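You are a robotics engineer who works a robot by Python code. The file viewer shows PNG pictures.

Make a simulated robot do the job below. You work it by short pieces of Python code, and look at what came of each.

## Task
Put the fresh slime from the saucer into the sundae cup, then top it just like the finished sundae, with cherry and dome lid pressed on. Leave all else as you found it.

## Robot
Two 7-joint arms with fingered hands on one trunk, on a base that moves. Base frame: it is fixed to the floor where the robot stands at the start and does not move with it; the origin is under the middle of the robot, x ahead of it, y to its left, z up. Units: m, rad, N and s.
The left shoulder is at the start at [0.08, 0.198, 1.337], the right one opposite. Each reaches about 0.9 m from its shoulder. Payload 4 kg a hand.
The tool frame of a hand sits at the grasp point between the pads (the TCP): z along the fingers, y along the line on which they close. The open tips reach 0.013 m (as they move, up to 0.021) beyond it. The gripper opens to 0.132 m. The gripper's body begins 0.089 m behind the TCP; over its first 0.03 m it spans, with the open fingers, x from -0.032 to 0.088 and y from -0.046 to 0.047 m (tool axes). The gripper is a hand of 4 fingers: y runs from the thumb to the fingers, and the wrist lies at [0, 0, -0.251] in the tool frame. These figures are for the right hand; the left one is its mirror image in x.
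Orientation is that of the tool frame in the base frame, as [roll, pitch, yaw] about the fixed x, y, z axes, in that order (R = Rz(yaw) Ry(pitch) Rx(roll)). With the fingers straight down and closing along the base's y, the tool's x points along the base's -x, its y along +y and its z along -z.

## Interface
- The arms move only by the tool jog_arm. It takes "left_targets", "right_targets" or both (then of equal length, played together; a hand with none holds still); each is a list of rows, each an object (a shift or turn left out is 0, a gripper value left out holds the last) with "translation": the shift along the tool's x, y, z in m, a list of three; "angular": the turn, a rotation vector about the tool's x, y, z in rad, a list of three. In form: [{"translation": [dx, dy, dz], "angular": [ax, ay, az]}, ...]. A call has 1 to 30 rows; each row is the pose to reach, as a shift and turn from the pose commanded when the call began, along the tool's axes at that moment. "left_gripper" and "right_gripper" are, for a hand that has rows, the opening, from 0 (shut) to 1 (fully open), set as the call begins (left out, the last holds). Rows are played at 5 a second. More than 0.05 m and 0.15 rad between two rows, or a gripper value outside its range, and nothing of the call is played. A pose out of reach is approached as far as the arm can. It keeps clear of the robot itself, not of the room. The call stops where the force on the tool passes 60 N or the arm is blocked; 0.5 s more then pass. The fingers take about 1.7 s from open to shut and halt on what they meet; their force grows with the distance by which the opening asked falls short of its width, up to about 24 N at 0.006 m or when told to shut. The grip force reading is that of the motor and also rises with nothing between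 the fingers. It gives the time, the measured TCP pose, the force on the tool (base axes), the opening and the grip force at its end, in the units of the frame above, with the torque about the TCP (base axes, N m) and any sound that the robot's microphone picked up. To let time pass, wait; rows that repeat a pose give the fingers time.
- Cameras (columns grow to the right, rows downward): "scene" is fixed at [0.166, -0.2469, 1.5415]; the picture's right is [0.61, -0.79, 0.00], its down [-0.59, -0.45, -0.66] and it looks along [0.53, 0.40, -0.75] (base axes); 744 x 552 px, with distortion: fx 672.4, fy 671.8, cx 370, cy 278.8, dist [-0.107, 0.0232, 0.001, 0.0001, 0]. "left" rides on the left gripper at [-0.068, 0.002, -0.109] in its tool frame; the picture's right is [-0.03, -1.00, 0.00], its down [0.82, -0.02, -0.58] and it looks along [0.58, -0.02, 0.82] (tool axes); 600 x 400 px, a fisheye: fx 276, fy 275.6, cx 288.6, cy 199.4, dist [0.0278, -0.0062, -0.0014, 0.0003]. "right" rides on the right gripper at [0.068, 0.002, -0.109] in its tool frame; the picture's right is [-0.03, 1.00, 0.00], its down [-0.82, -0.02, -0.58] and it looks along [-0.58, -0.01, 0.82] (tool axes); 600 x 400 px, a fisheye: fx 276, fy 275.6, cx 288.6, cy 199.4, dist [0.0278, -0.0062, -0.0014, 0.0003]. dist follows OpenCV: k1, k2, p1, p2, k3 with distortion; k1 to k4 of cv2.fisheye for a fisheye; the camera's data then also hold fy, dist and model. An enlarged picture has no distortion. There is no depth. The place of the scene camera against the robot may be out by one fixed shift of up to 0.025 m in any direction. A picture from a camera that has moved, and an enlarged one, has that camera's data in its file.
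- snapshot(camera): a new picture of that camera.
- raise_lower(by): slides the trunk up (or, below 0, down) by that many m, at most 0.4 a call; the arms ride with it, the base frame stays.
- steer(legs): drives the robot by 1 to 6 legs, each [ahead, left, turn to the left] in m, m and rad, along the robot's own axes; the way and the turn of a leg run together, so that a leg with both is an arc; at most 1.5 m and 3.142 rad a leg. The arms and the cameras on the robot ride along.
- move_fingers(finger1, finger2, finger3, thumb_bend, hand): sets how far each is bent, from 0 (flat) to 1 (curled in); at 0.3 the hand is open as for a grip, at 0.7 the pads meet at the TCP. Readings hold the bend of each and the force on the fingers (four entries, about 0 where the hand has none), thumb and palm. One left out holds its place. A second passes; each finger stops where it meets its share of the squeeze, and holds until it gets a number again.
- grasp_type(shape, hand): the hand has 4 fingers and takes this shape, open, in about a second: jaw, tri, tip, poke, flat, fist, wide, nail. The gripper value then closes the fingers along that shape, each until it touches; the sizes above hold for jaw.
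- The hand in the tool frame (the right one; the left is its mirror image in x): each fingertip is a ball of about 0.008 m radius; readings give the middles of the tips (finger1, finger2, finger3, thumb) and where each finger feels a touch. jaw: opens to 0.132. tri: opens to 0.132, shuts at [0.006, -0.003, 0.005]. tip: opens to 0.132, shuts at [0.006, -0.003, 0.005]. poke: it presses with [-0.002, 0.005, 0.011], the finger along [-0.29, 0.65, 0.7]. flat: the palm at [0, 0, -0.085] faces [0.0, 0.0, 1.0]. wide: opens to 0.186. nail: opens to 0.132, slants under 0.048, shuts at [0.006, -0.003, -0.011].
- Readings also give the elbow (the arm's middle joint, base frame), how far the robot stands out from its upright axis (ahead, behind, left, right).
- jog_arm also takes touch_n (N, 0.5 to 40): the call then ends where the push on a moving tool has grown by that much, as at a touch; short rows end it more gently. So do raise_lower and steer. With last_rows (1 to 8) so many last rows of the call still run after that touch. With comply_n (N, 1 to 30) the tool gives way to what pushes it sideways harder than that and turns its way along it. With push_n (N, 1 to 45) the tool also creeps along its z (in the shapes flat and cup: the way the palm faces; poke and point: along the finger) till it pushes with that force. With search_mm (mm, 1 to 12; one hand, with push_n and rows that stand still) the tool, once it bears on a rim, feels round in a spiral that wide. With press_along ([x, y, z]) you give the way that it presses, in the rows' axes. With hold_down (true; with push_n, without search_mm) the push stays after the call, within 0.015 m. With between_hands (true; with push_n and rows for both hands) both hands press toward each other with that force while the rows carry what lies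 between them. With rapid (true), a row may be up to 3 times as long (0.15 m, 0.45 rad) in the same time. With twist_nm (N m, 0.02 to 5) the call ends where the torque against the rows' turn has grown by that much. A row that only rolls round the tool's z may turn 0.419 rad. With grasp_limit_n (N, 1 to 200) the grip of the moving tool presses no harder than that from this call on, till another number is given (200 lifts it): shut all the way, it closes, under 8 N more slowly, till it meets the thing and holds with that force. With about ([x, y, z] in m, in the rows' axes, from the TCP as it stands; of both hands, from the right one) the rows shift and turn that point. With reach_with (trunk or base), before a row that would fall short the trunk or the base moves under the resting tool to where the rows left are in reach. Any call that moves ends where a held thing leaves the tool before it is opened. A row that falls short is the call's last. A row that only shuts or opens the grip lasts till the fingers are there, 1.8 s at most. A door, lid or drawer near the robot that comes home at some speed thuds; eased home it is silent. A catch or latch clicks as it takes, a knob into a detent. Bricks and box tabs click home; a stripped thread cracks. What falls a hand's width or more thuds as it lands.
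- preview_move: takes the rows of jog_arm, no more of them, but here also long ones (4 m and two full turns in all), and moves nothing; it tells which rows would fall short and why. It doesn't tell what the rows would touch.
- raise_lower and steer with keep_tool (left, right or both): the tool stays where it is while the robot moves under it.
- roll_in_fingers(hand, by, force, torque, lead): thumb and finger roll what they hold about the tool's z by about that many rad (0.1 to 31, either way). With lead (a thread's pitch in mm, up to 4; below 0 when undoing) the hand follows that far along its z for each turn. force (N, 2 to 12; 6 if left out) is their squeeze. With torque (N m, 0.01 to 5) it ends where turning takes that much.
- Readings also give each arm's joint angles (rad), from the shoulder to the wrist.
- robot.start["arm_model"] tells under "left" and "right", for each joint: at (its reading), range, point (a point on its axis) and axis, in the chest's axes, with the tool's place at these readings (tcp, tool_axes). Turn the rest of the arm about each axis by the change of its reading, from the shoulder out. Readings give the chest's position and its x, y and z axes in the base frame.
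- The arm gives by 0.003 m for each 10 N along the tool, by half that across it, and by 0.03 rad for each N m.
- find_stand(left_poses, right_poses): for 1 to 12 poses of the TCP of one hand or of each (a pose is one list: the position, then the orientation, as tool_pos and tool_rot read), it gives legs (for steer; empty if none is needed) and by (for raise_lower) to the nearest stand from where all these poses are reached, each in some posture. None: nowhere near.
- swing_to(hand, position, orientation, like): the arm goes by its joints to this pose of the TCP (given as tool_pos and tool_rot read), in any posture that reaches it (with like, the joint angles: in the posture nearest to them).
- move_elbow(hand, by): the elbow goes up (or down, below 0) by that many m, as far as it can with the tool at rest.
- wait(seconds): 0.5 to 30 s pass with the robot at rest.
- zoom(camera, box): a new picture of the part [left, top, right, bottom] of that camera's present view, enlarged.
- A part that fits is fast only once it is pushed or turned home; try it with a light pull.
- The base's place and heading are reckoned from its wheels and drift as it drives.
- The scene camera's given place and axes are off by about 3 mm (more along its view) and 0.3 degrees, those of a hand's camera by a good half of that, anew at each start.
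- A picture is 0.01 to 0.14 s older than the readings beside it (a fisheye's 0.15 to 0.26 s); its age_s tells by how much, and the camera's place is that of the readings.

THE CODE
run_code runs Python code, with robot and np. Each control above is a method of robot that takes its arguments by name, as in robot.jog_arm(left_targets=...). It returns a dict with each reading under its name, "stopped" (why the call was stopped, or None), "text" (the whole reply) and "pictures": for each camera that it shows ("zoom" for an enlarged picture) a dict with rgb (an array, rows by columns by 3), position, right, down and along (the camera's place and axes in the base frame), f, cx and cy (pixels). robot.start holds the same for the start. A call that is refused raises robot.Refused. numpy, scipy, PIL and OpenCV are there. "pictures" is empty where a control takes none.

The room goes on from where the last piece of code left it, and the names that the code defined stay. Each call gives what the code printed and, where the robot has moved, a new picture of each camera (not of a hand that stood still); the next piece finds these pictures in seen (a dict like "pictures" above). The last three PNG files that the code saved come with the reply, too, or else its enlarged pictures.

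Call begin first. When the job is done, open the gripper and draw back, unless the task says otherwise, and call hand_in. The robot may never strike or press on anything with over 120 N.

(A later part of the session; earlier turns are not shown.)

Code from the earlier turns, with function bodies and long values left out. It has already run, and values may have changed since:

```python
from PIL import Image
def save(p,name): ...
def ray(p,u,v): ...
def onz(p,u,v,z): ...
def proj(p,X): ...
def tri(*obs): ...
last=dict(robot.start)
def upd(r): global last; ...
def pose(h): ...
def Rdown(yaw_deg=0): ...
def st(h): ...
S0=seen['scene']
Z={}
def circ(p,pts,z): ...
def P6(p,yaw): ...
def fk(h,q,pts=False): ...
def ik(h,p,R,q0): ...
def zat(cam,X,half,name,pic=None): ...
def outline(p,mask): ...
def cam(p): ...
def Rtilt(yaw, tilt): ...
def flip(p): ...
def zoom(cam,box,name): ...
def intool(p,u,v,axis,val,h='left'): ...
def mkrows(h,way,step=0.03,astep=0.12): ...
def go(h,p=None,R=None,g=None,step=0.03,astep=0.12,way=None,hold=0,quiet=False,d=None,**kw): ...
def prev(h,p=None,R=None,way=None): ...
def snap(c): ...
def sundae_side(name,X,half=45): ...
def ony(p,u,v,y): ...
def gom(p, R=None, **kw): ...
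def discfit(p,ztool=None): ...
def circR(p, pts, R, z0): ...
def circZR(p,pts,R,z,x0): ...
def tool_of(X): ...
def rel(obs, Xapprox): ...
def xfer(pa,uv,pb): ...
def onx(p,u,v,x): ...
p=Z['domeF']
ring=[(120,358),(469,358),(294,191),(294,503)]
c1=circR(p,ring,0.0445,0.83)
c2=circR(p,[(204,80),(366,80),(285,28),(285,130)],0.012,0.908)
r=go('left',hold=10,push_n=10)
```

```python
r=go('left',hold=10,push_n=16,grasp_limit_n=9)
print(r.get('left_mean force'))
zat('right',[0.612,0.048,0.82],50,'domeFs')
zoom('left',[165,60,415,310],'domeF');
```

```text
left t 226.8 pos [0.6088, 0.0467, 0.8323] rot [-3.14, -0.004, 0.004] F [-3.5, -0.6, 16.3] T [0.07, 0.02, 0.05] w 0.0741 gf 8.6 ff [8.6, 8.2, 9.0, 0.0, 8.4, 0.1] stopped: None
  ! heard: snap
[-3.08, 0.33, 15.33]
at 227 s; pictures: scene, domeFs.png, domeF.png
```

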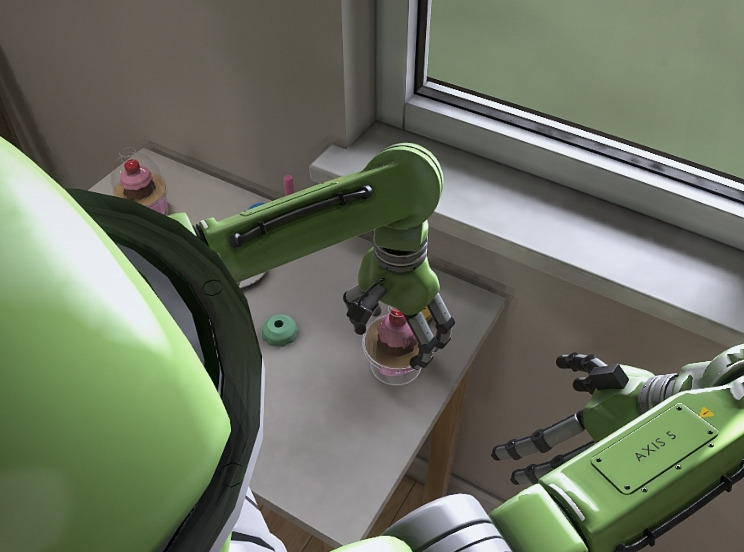

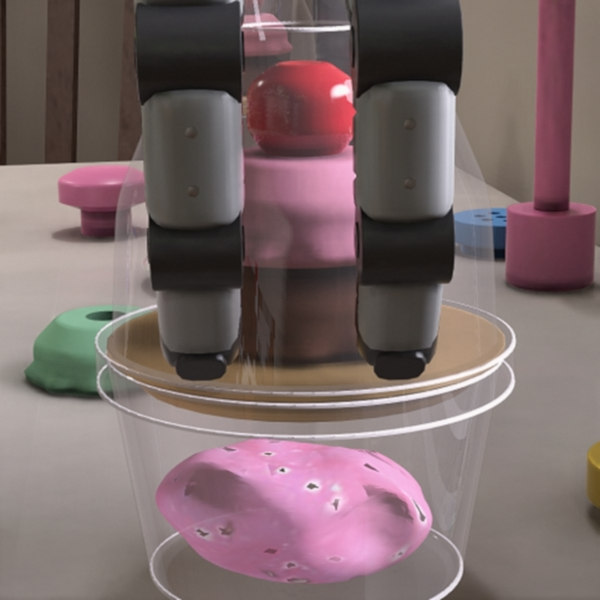

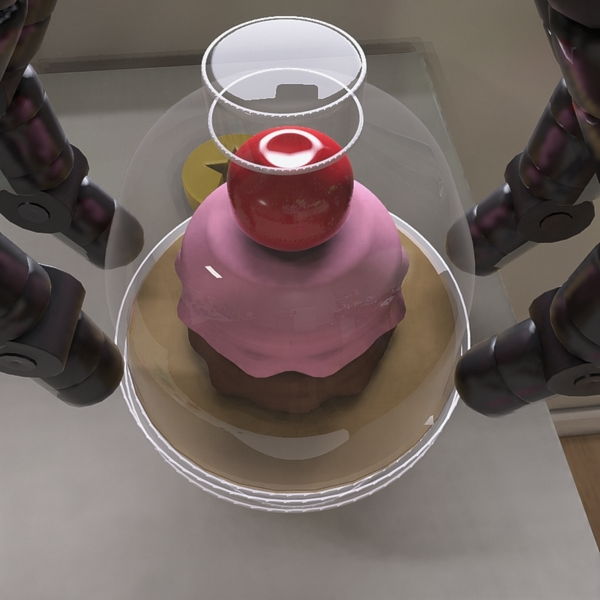

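```python
for i in range(8):
    r=go('left',d=[0,0,0.0015],hold=3,quiet=True)
    F=r.get('left_mean force') or r['left_wrist_force']; print(r['left_tool_pos'],F)
    if F[2]<1.0: break
zat('right',[0.612,0.048,0.80],62,'pull0')
r=go('left',d=[0,0,0.003],step=0.001,hold=3); print(r.get('left_mean force'))
zat('right',[0.612,0.048,0.80],62,'pull1');
```

```text
[0.6085, 0.0466, 0.8325] [-0.67, 0.26, 12.84]
[0.6085, 0.0465, 0.8326] [-0.17, 0.96, 10.49]
[0.6103, 0.0457, 0.833] [1.07, 0.0, 6.91]
[0.6104, 0.0458, 0.8332] [0.01, -0.56, 5.1]
[0.6094, 0.0473, 0.8334] [0.81, -0.84, 2.52]
[0.6078, 0.0467, 0.8343] [0.3, 0.18, 0.28]
left t 236.3 pos [0.6071, 0.0465, 0.836] rot [-3.137, 0.002, 0.007] F [0.1, 0.1, -1.2] T [0.0, 0.01, 0.03] w 0.0745 gf 8.9 ff [7.0, 7.8, 8.7, 0.0, 6.3, 0.0] stopped: None
[0.0, 0.23, -1.04]
at 236 s; pictures: scene, left, pull0.png, pull1.png
```

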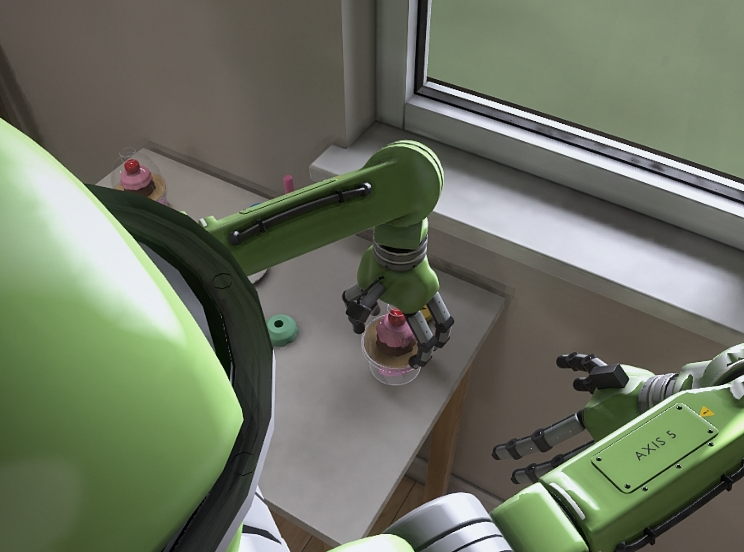

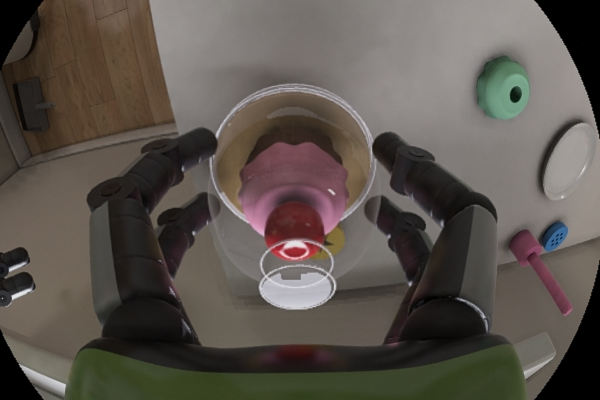

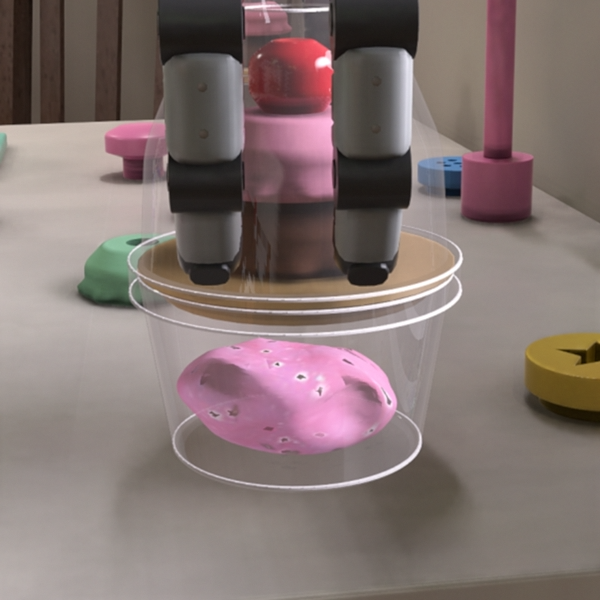

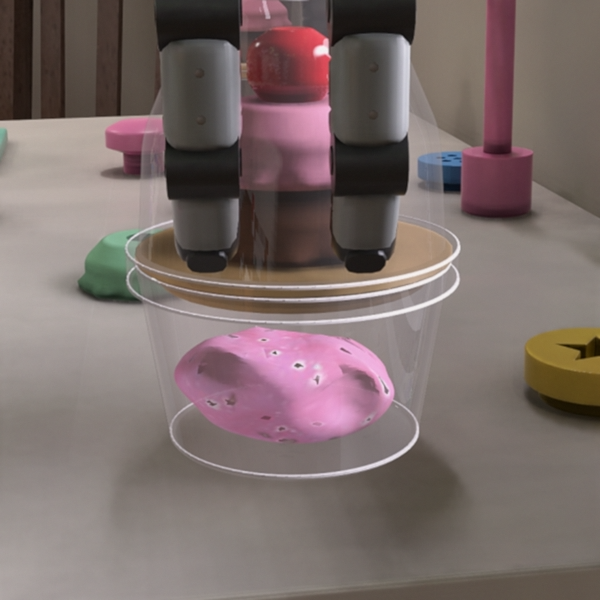

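```python
r=go('left',d=[0,0,-0.006],step=0.0005,touch_n=2.0)
if r['stopped']:
    go('left',g=0.8,hold=5)
    go('left',d=[0,0,0.10],step=0.015,hold=1)
    zat('right',[0.612,0.048,0.83],75,'done_side')
    zat('left',[0.612,0.048,0.85],80,'done_top')
```

```text
left t 238.6 pos [0.609, 0.0456, 0.8341] rot [-3.137, 0.002, 0.007] F [-1.4, 0.0, -0.8] T [0.03, 0.02, 0.02] w 0.0745 gf 8.9 ff [7.0, 7.7, 8.7, 0.0, 6.2, 0.0] stopped: stopped in row 9 (left hand): the force on the tool changed by as much as was asked; the commanded pose now lies on the row's line, as far along as the tool got
left t 241.1 pos [0.6091, 0.0456, 0.8341] rot [-3.137, 0.002, 0.007] F [0.2, 0.0, 0.0] T [0.0, 0.05, -0.05] w 0.1042 gf 0.0 ff [0.1, 0.0, 0.1, 0.0, 0.1, 0.0] stopped: None
left t 243.2 pos [0.6083, 0.0472, 0.9326] rot [-3.137, 0.002, 0.007] F [0.9, 0.2, -0.8] T [0.02, 0.01, -0.02] w 0.1042 gf 0.1 ff [0.0, 0.0, 0.1, 0.0, 0.0, 0.0] stopped: None
at 243 s; pictures: scene, left, done_side.png, done_top.png
```

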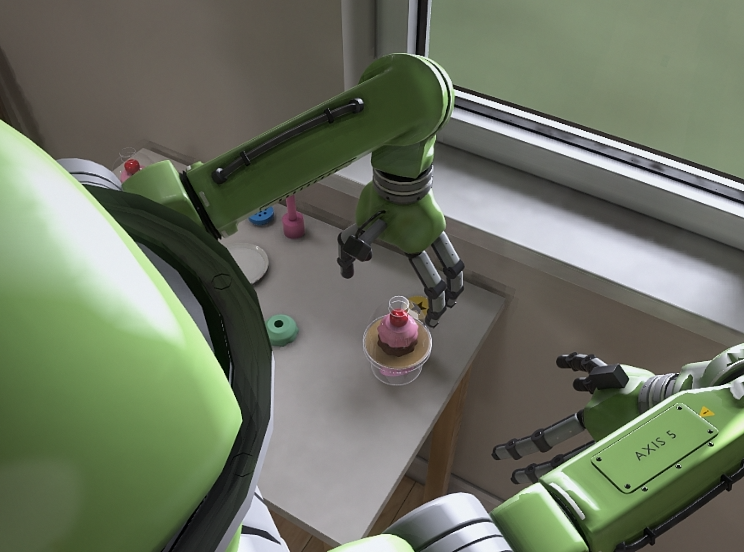

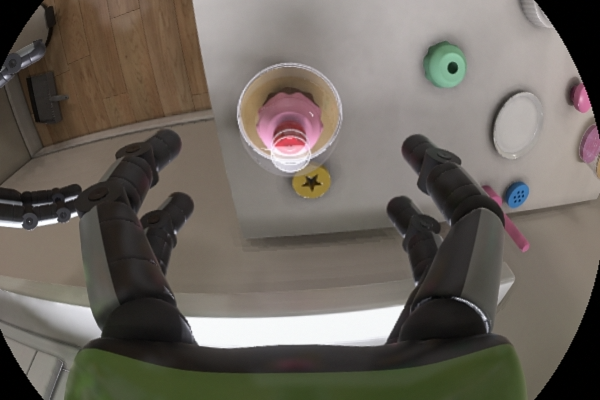

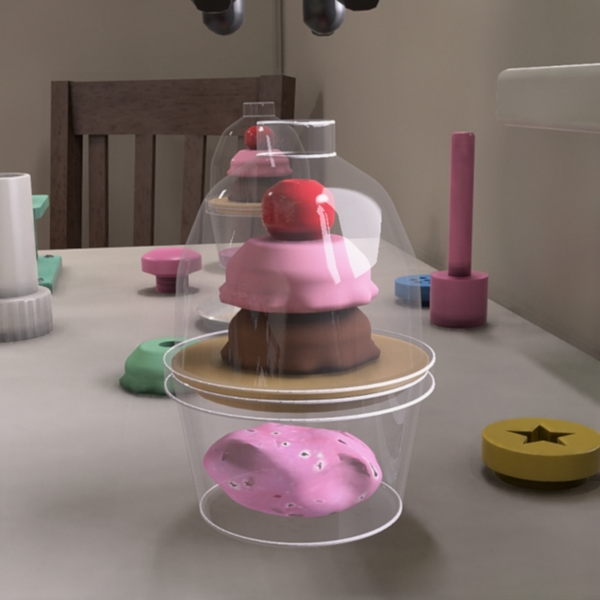

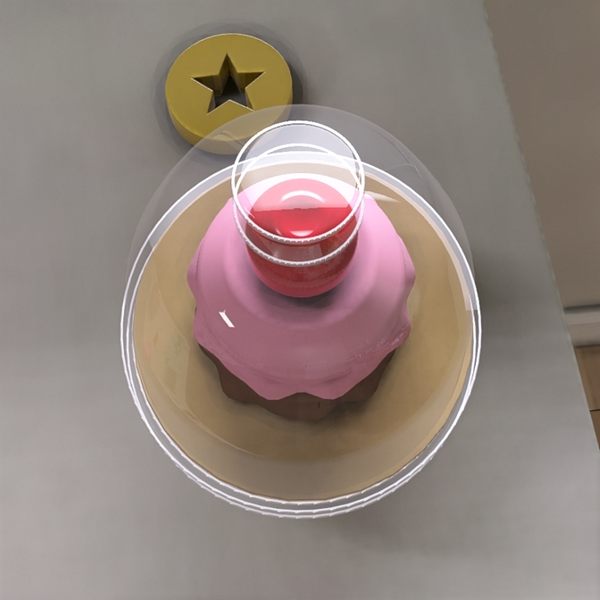

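```python
go('left',way=[([0.56,0.15,0.95],None),([0.47,0.40,0.96],None)],g=1.0,step=0.03)
r=upd(robot.steer(legs=[[-0.09,-0.06,0.0]])); print(r['stopped'],r['robot x, y, heading'])
upd(robot.wait(seconds=2))
S1=snap('scene')
a=S0['rgb'][130:490,0:520]; b=S1['rgb'][130:490,0:520]
Image.fromarray(np.vstack([a,b])).resize((780,1080)).save('cmp.png')
zoom('scene',[335,285,459,390],'final_new')
zoom('scene',[90,130,214,240],'final_model');
```

```text
left t 245.6 pos [0.5143, 0.2881, 0.9562] rot [3.138, 0.001, 0.003] F [-0.8, 0.2, 0.9] T [-0.04, 0.0, -0.02] w 0.1306 gf 0.1 ff [0.0, 0.0, 0.0, 0.0, 0.0, 0.0] stopped: stopped in row 11 (left hand): the arm was blocked (arm near the robot's body); the commanded pose is now the measured one
None [-0.0007, -0.0027, -0.003]
at 249 s; pictures: scene, right, left, cmp.png, final_new.png, final_model.png
```

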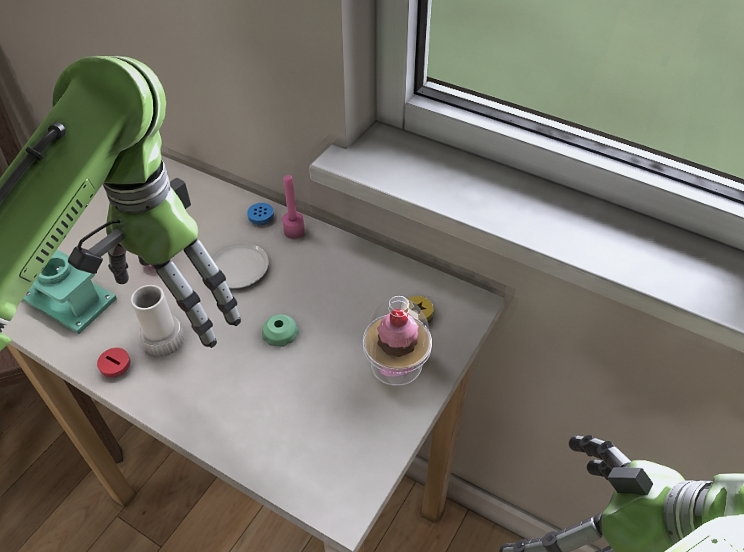

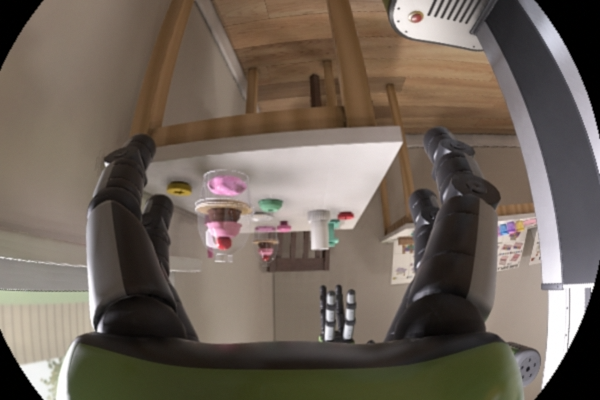

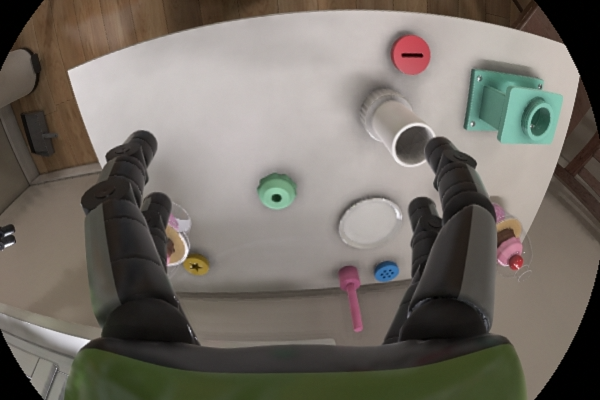

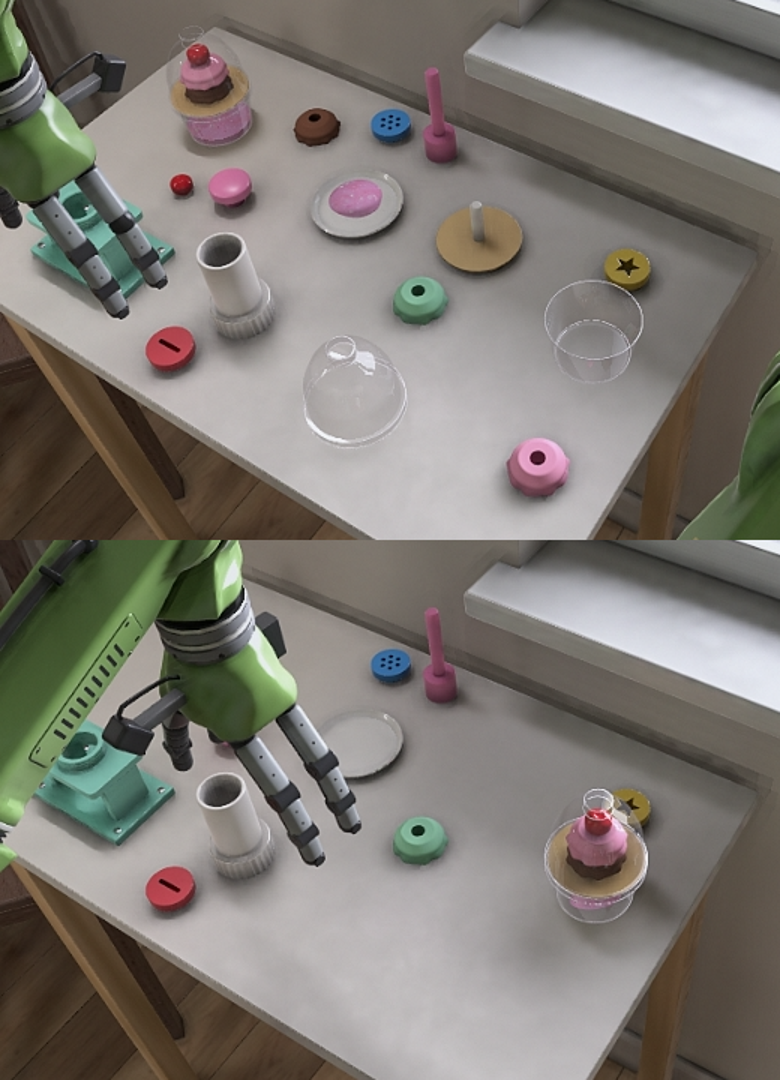

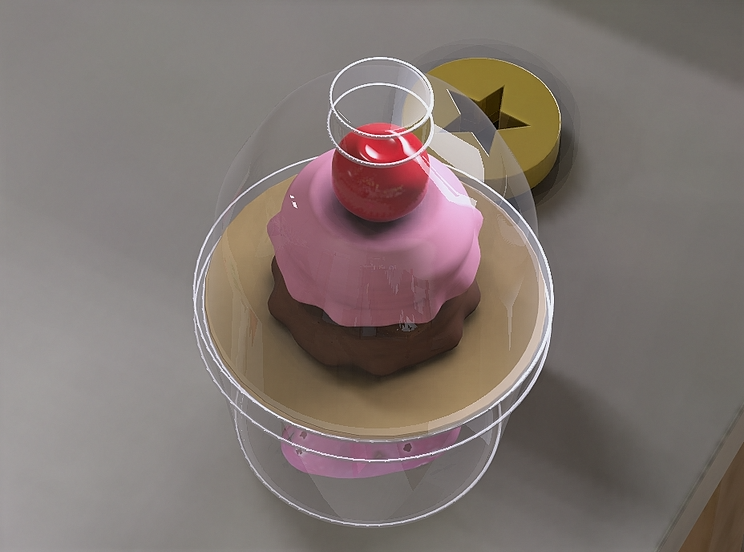

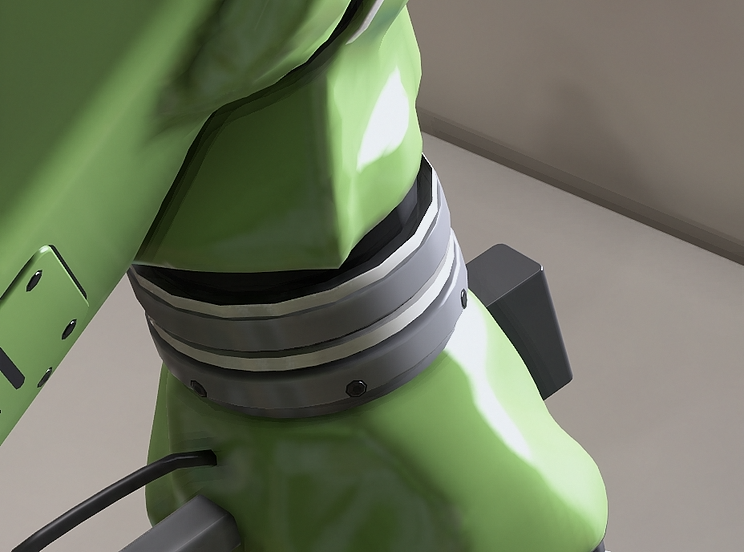

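```python
print(last['left_joint angles'],last['left_elbow'],last['chest position'])
r=upd(robot.raise_lower(by=0.05)); print(r['stopped'])
r=upd(robot.steer(legs=[[-0.12,0.0,0.0]])); print(r['stopped']); st('left'); st('right')
S1=snap('scene')
zoom('scene',[90,130,214,240],'final_model')
zoom('scene',[90,160,330,340],'final_left');
```

```text
[0.089, -0.723, 1.682, 1.012, 1.061, -2.59, -0.602] [0.1311, 0.201, 1.1193] [0.0049, -0.0006, 1.3134]
None
None
left t 252.4 pos [0.3016, 0.2251, 1.0063] rot [3.138, -0.003, 0.002] F [0.4, -0.5, 0.2] T [-0.01, 0.01, 0.01] w 0.1306 gf 0.1 ff [0.1, 0.0, 0.0, 0.0, 0.1, 0.1] stopped: None
right t 252.4 pos [0.3857, -0.2318, 0.9131] rot [-3.141, 0.697, -1.576] F [0.6, -0.2, 0.3] T [0.02, 0.02, 0.01] w 0.1319 gf 0.1 ff [0.0, 0.0, 0.0, 0.0, 0.0, 0.1] stopped: None
at 252 s; pictures: scene, right, left, final_model.png, final_left.png
```

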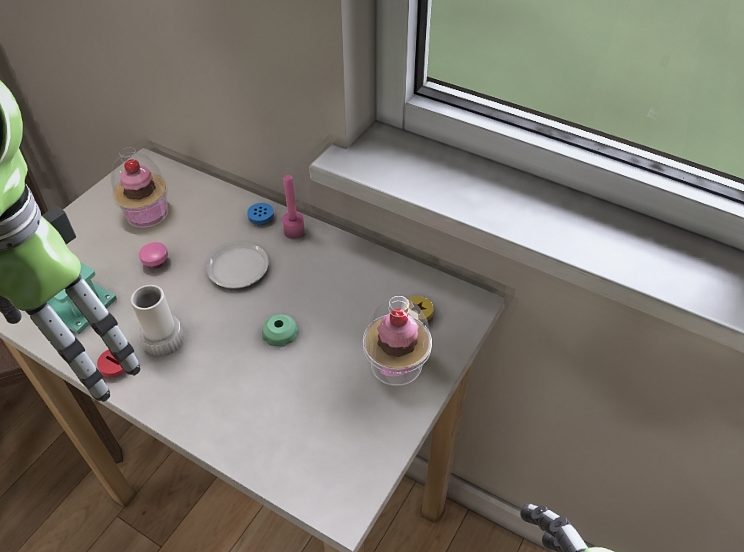

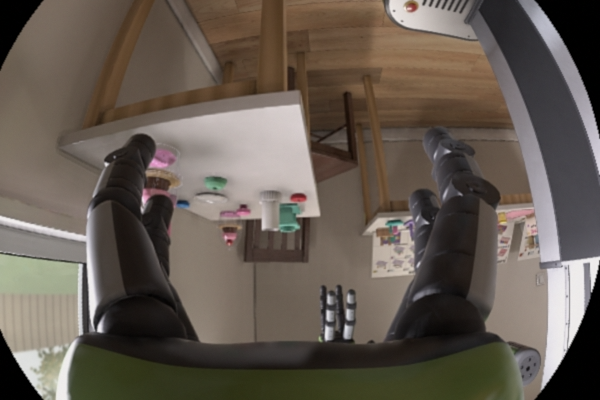

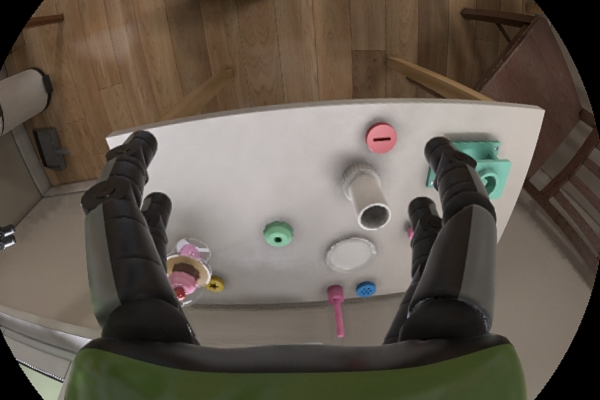

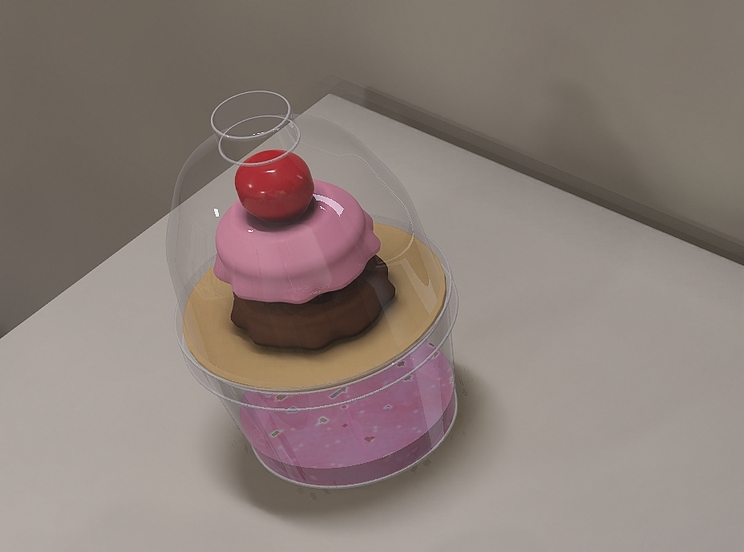

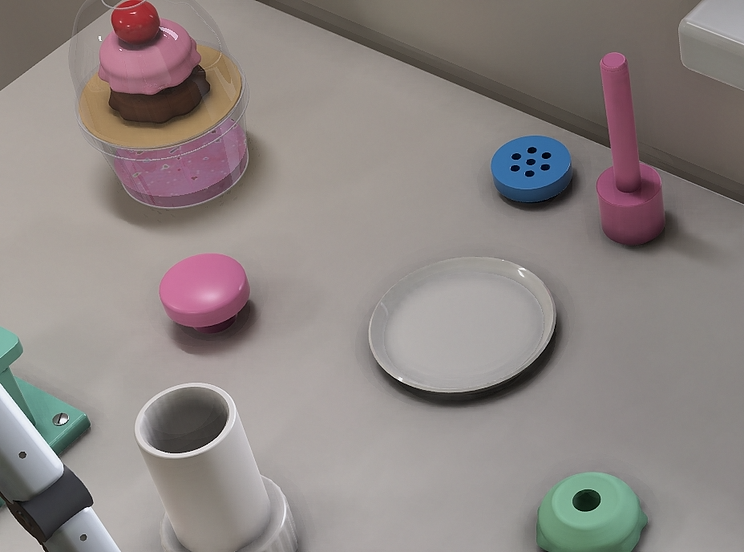

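Request:
hand_in()

```text
Handed in.
```

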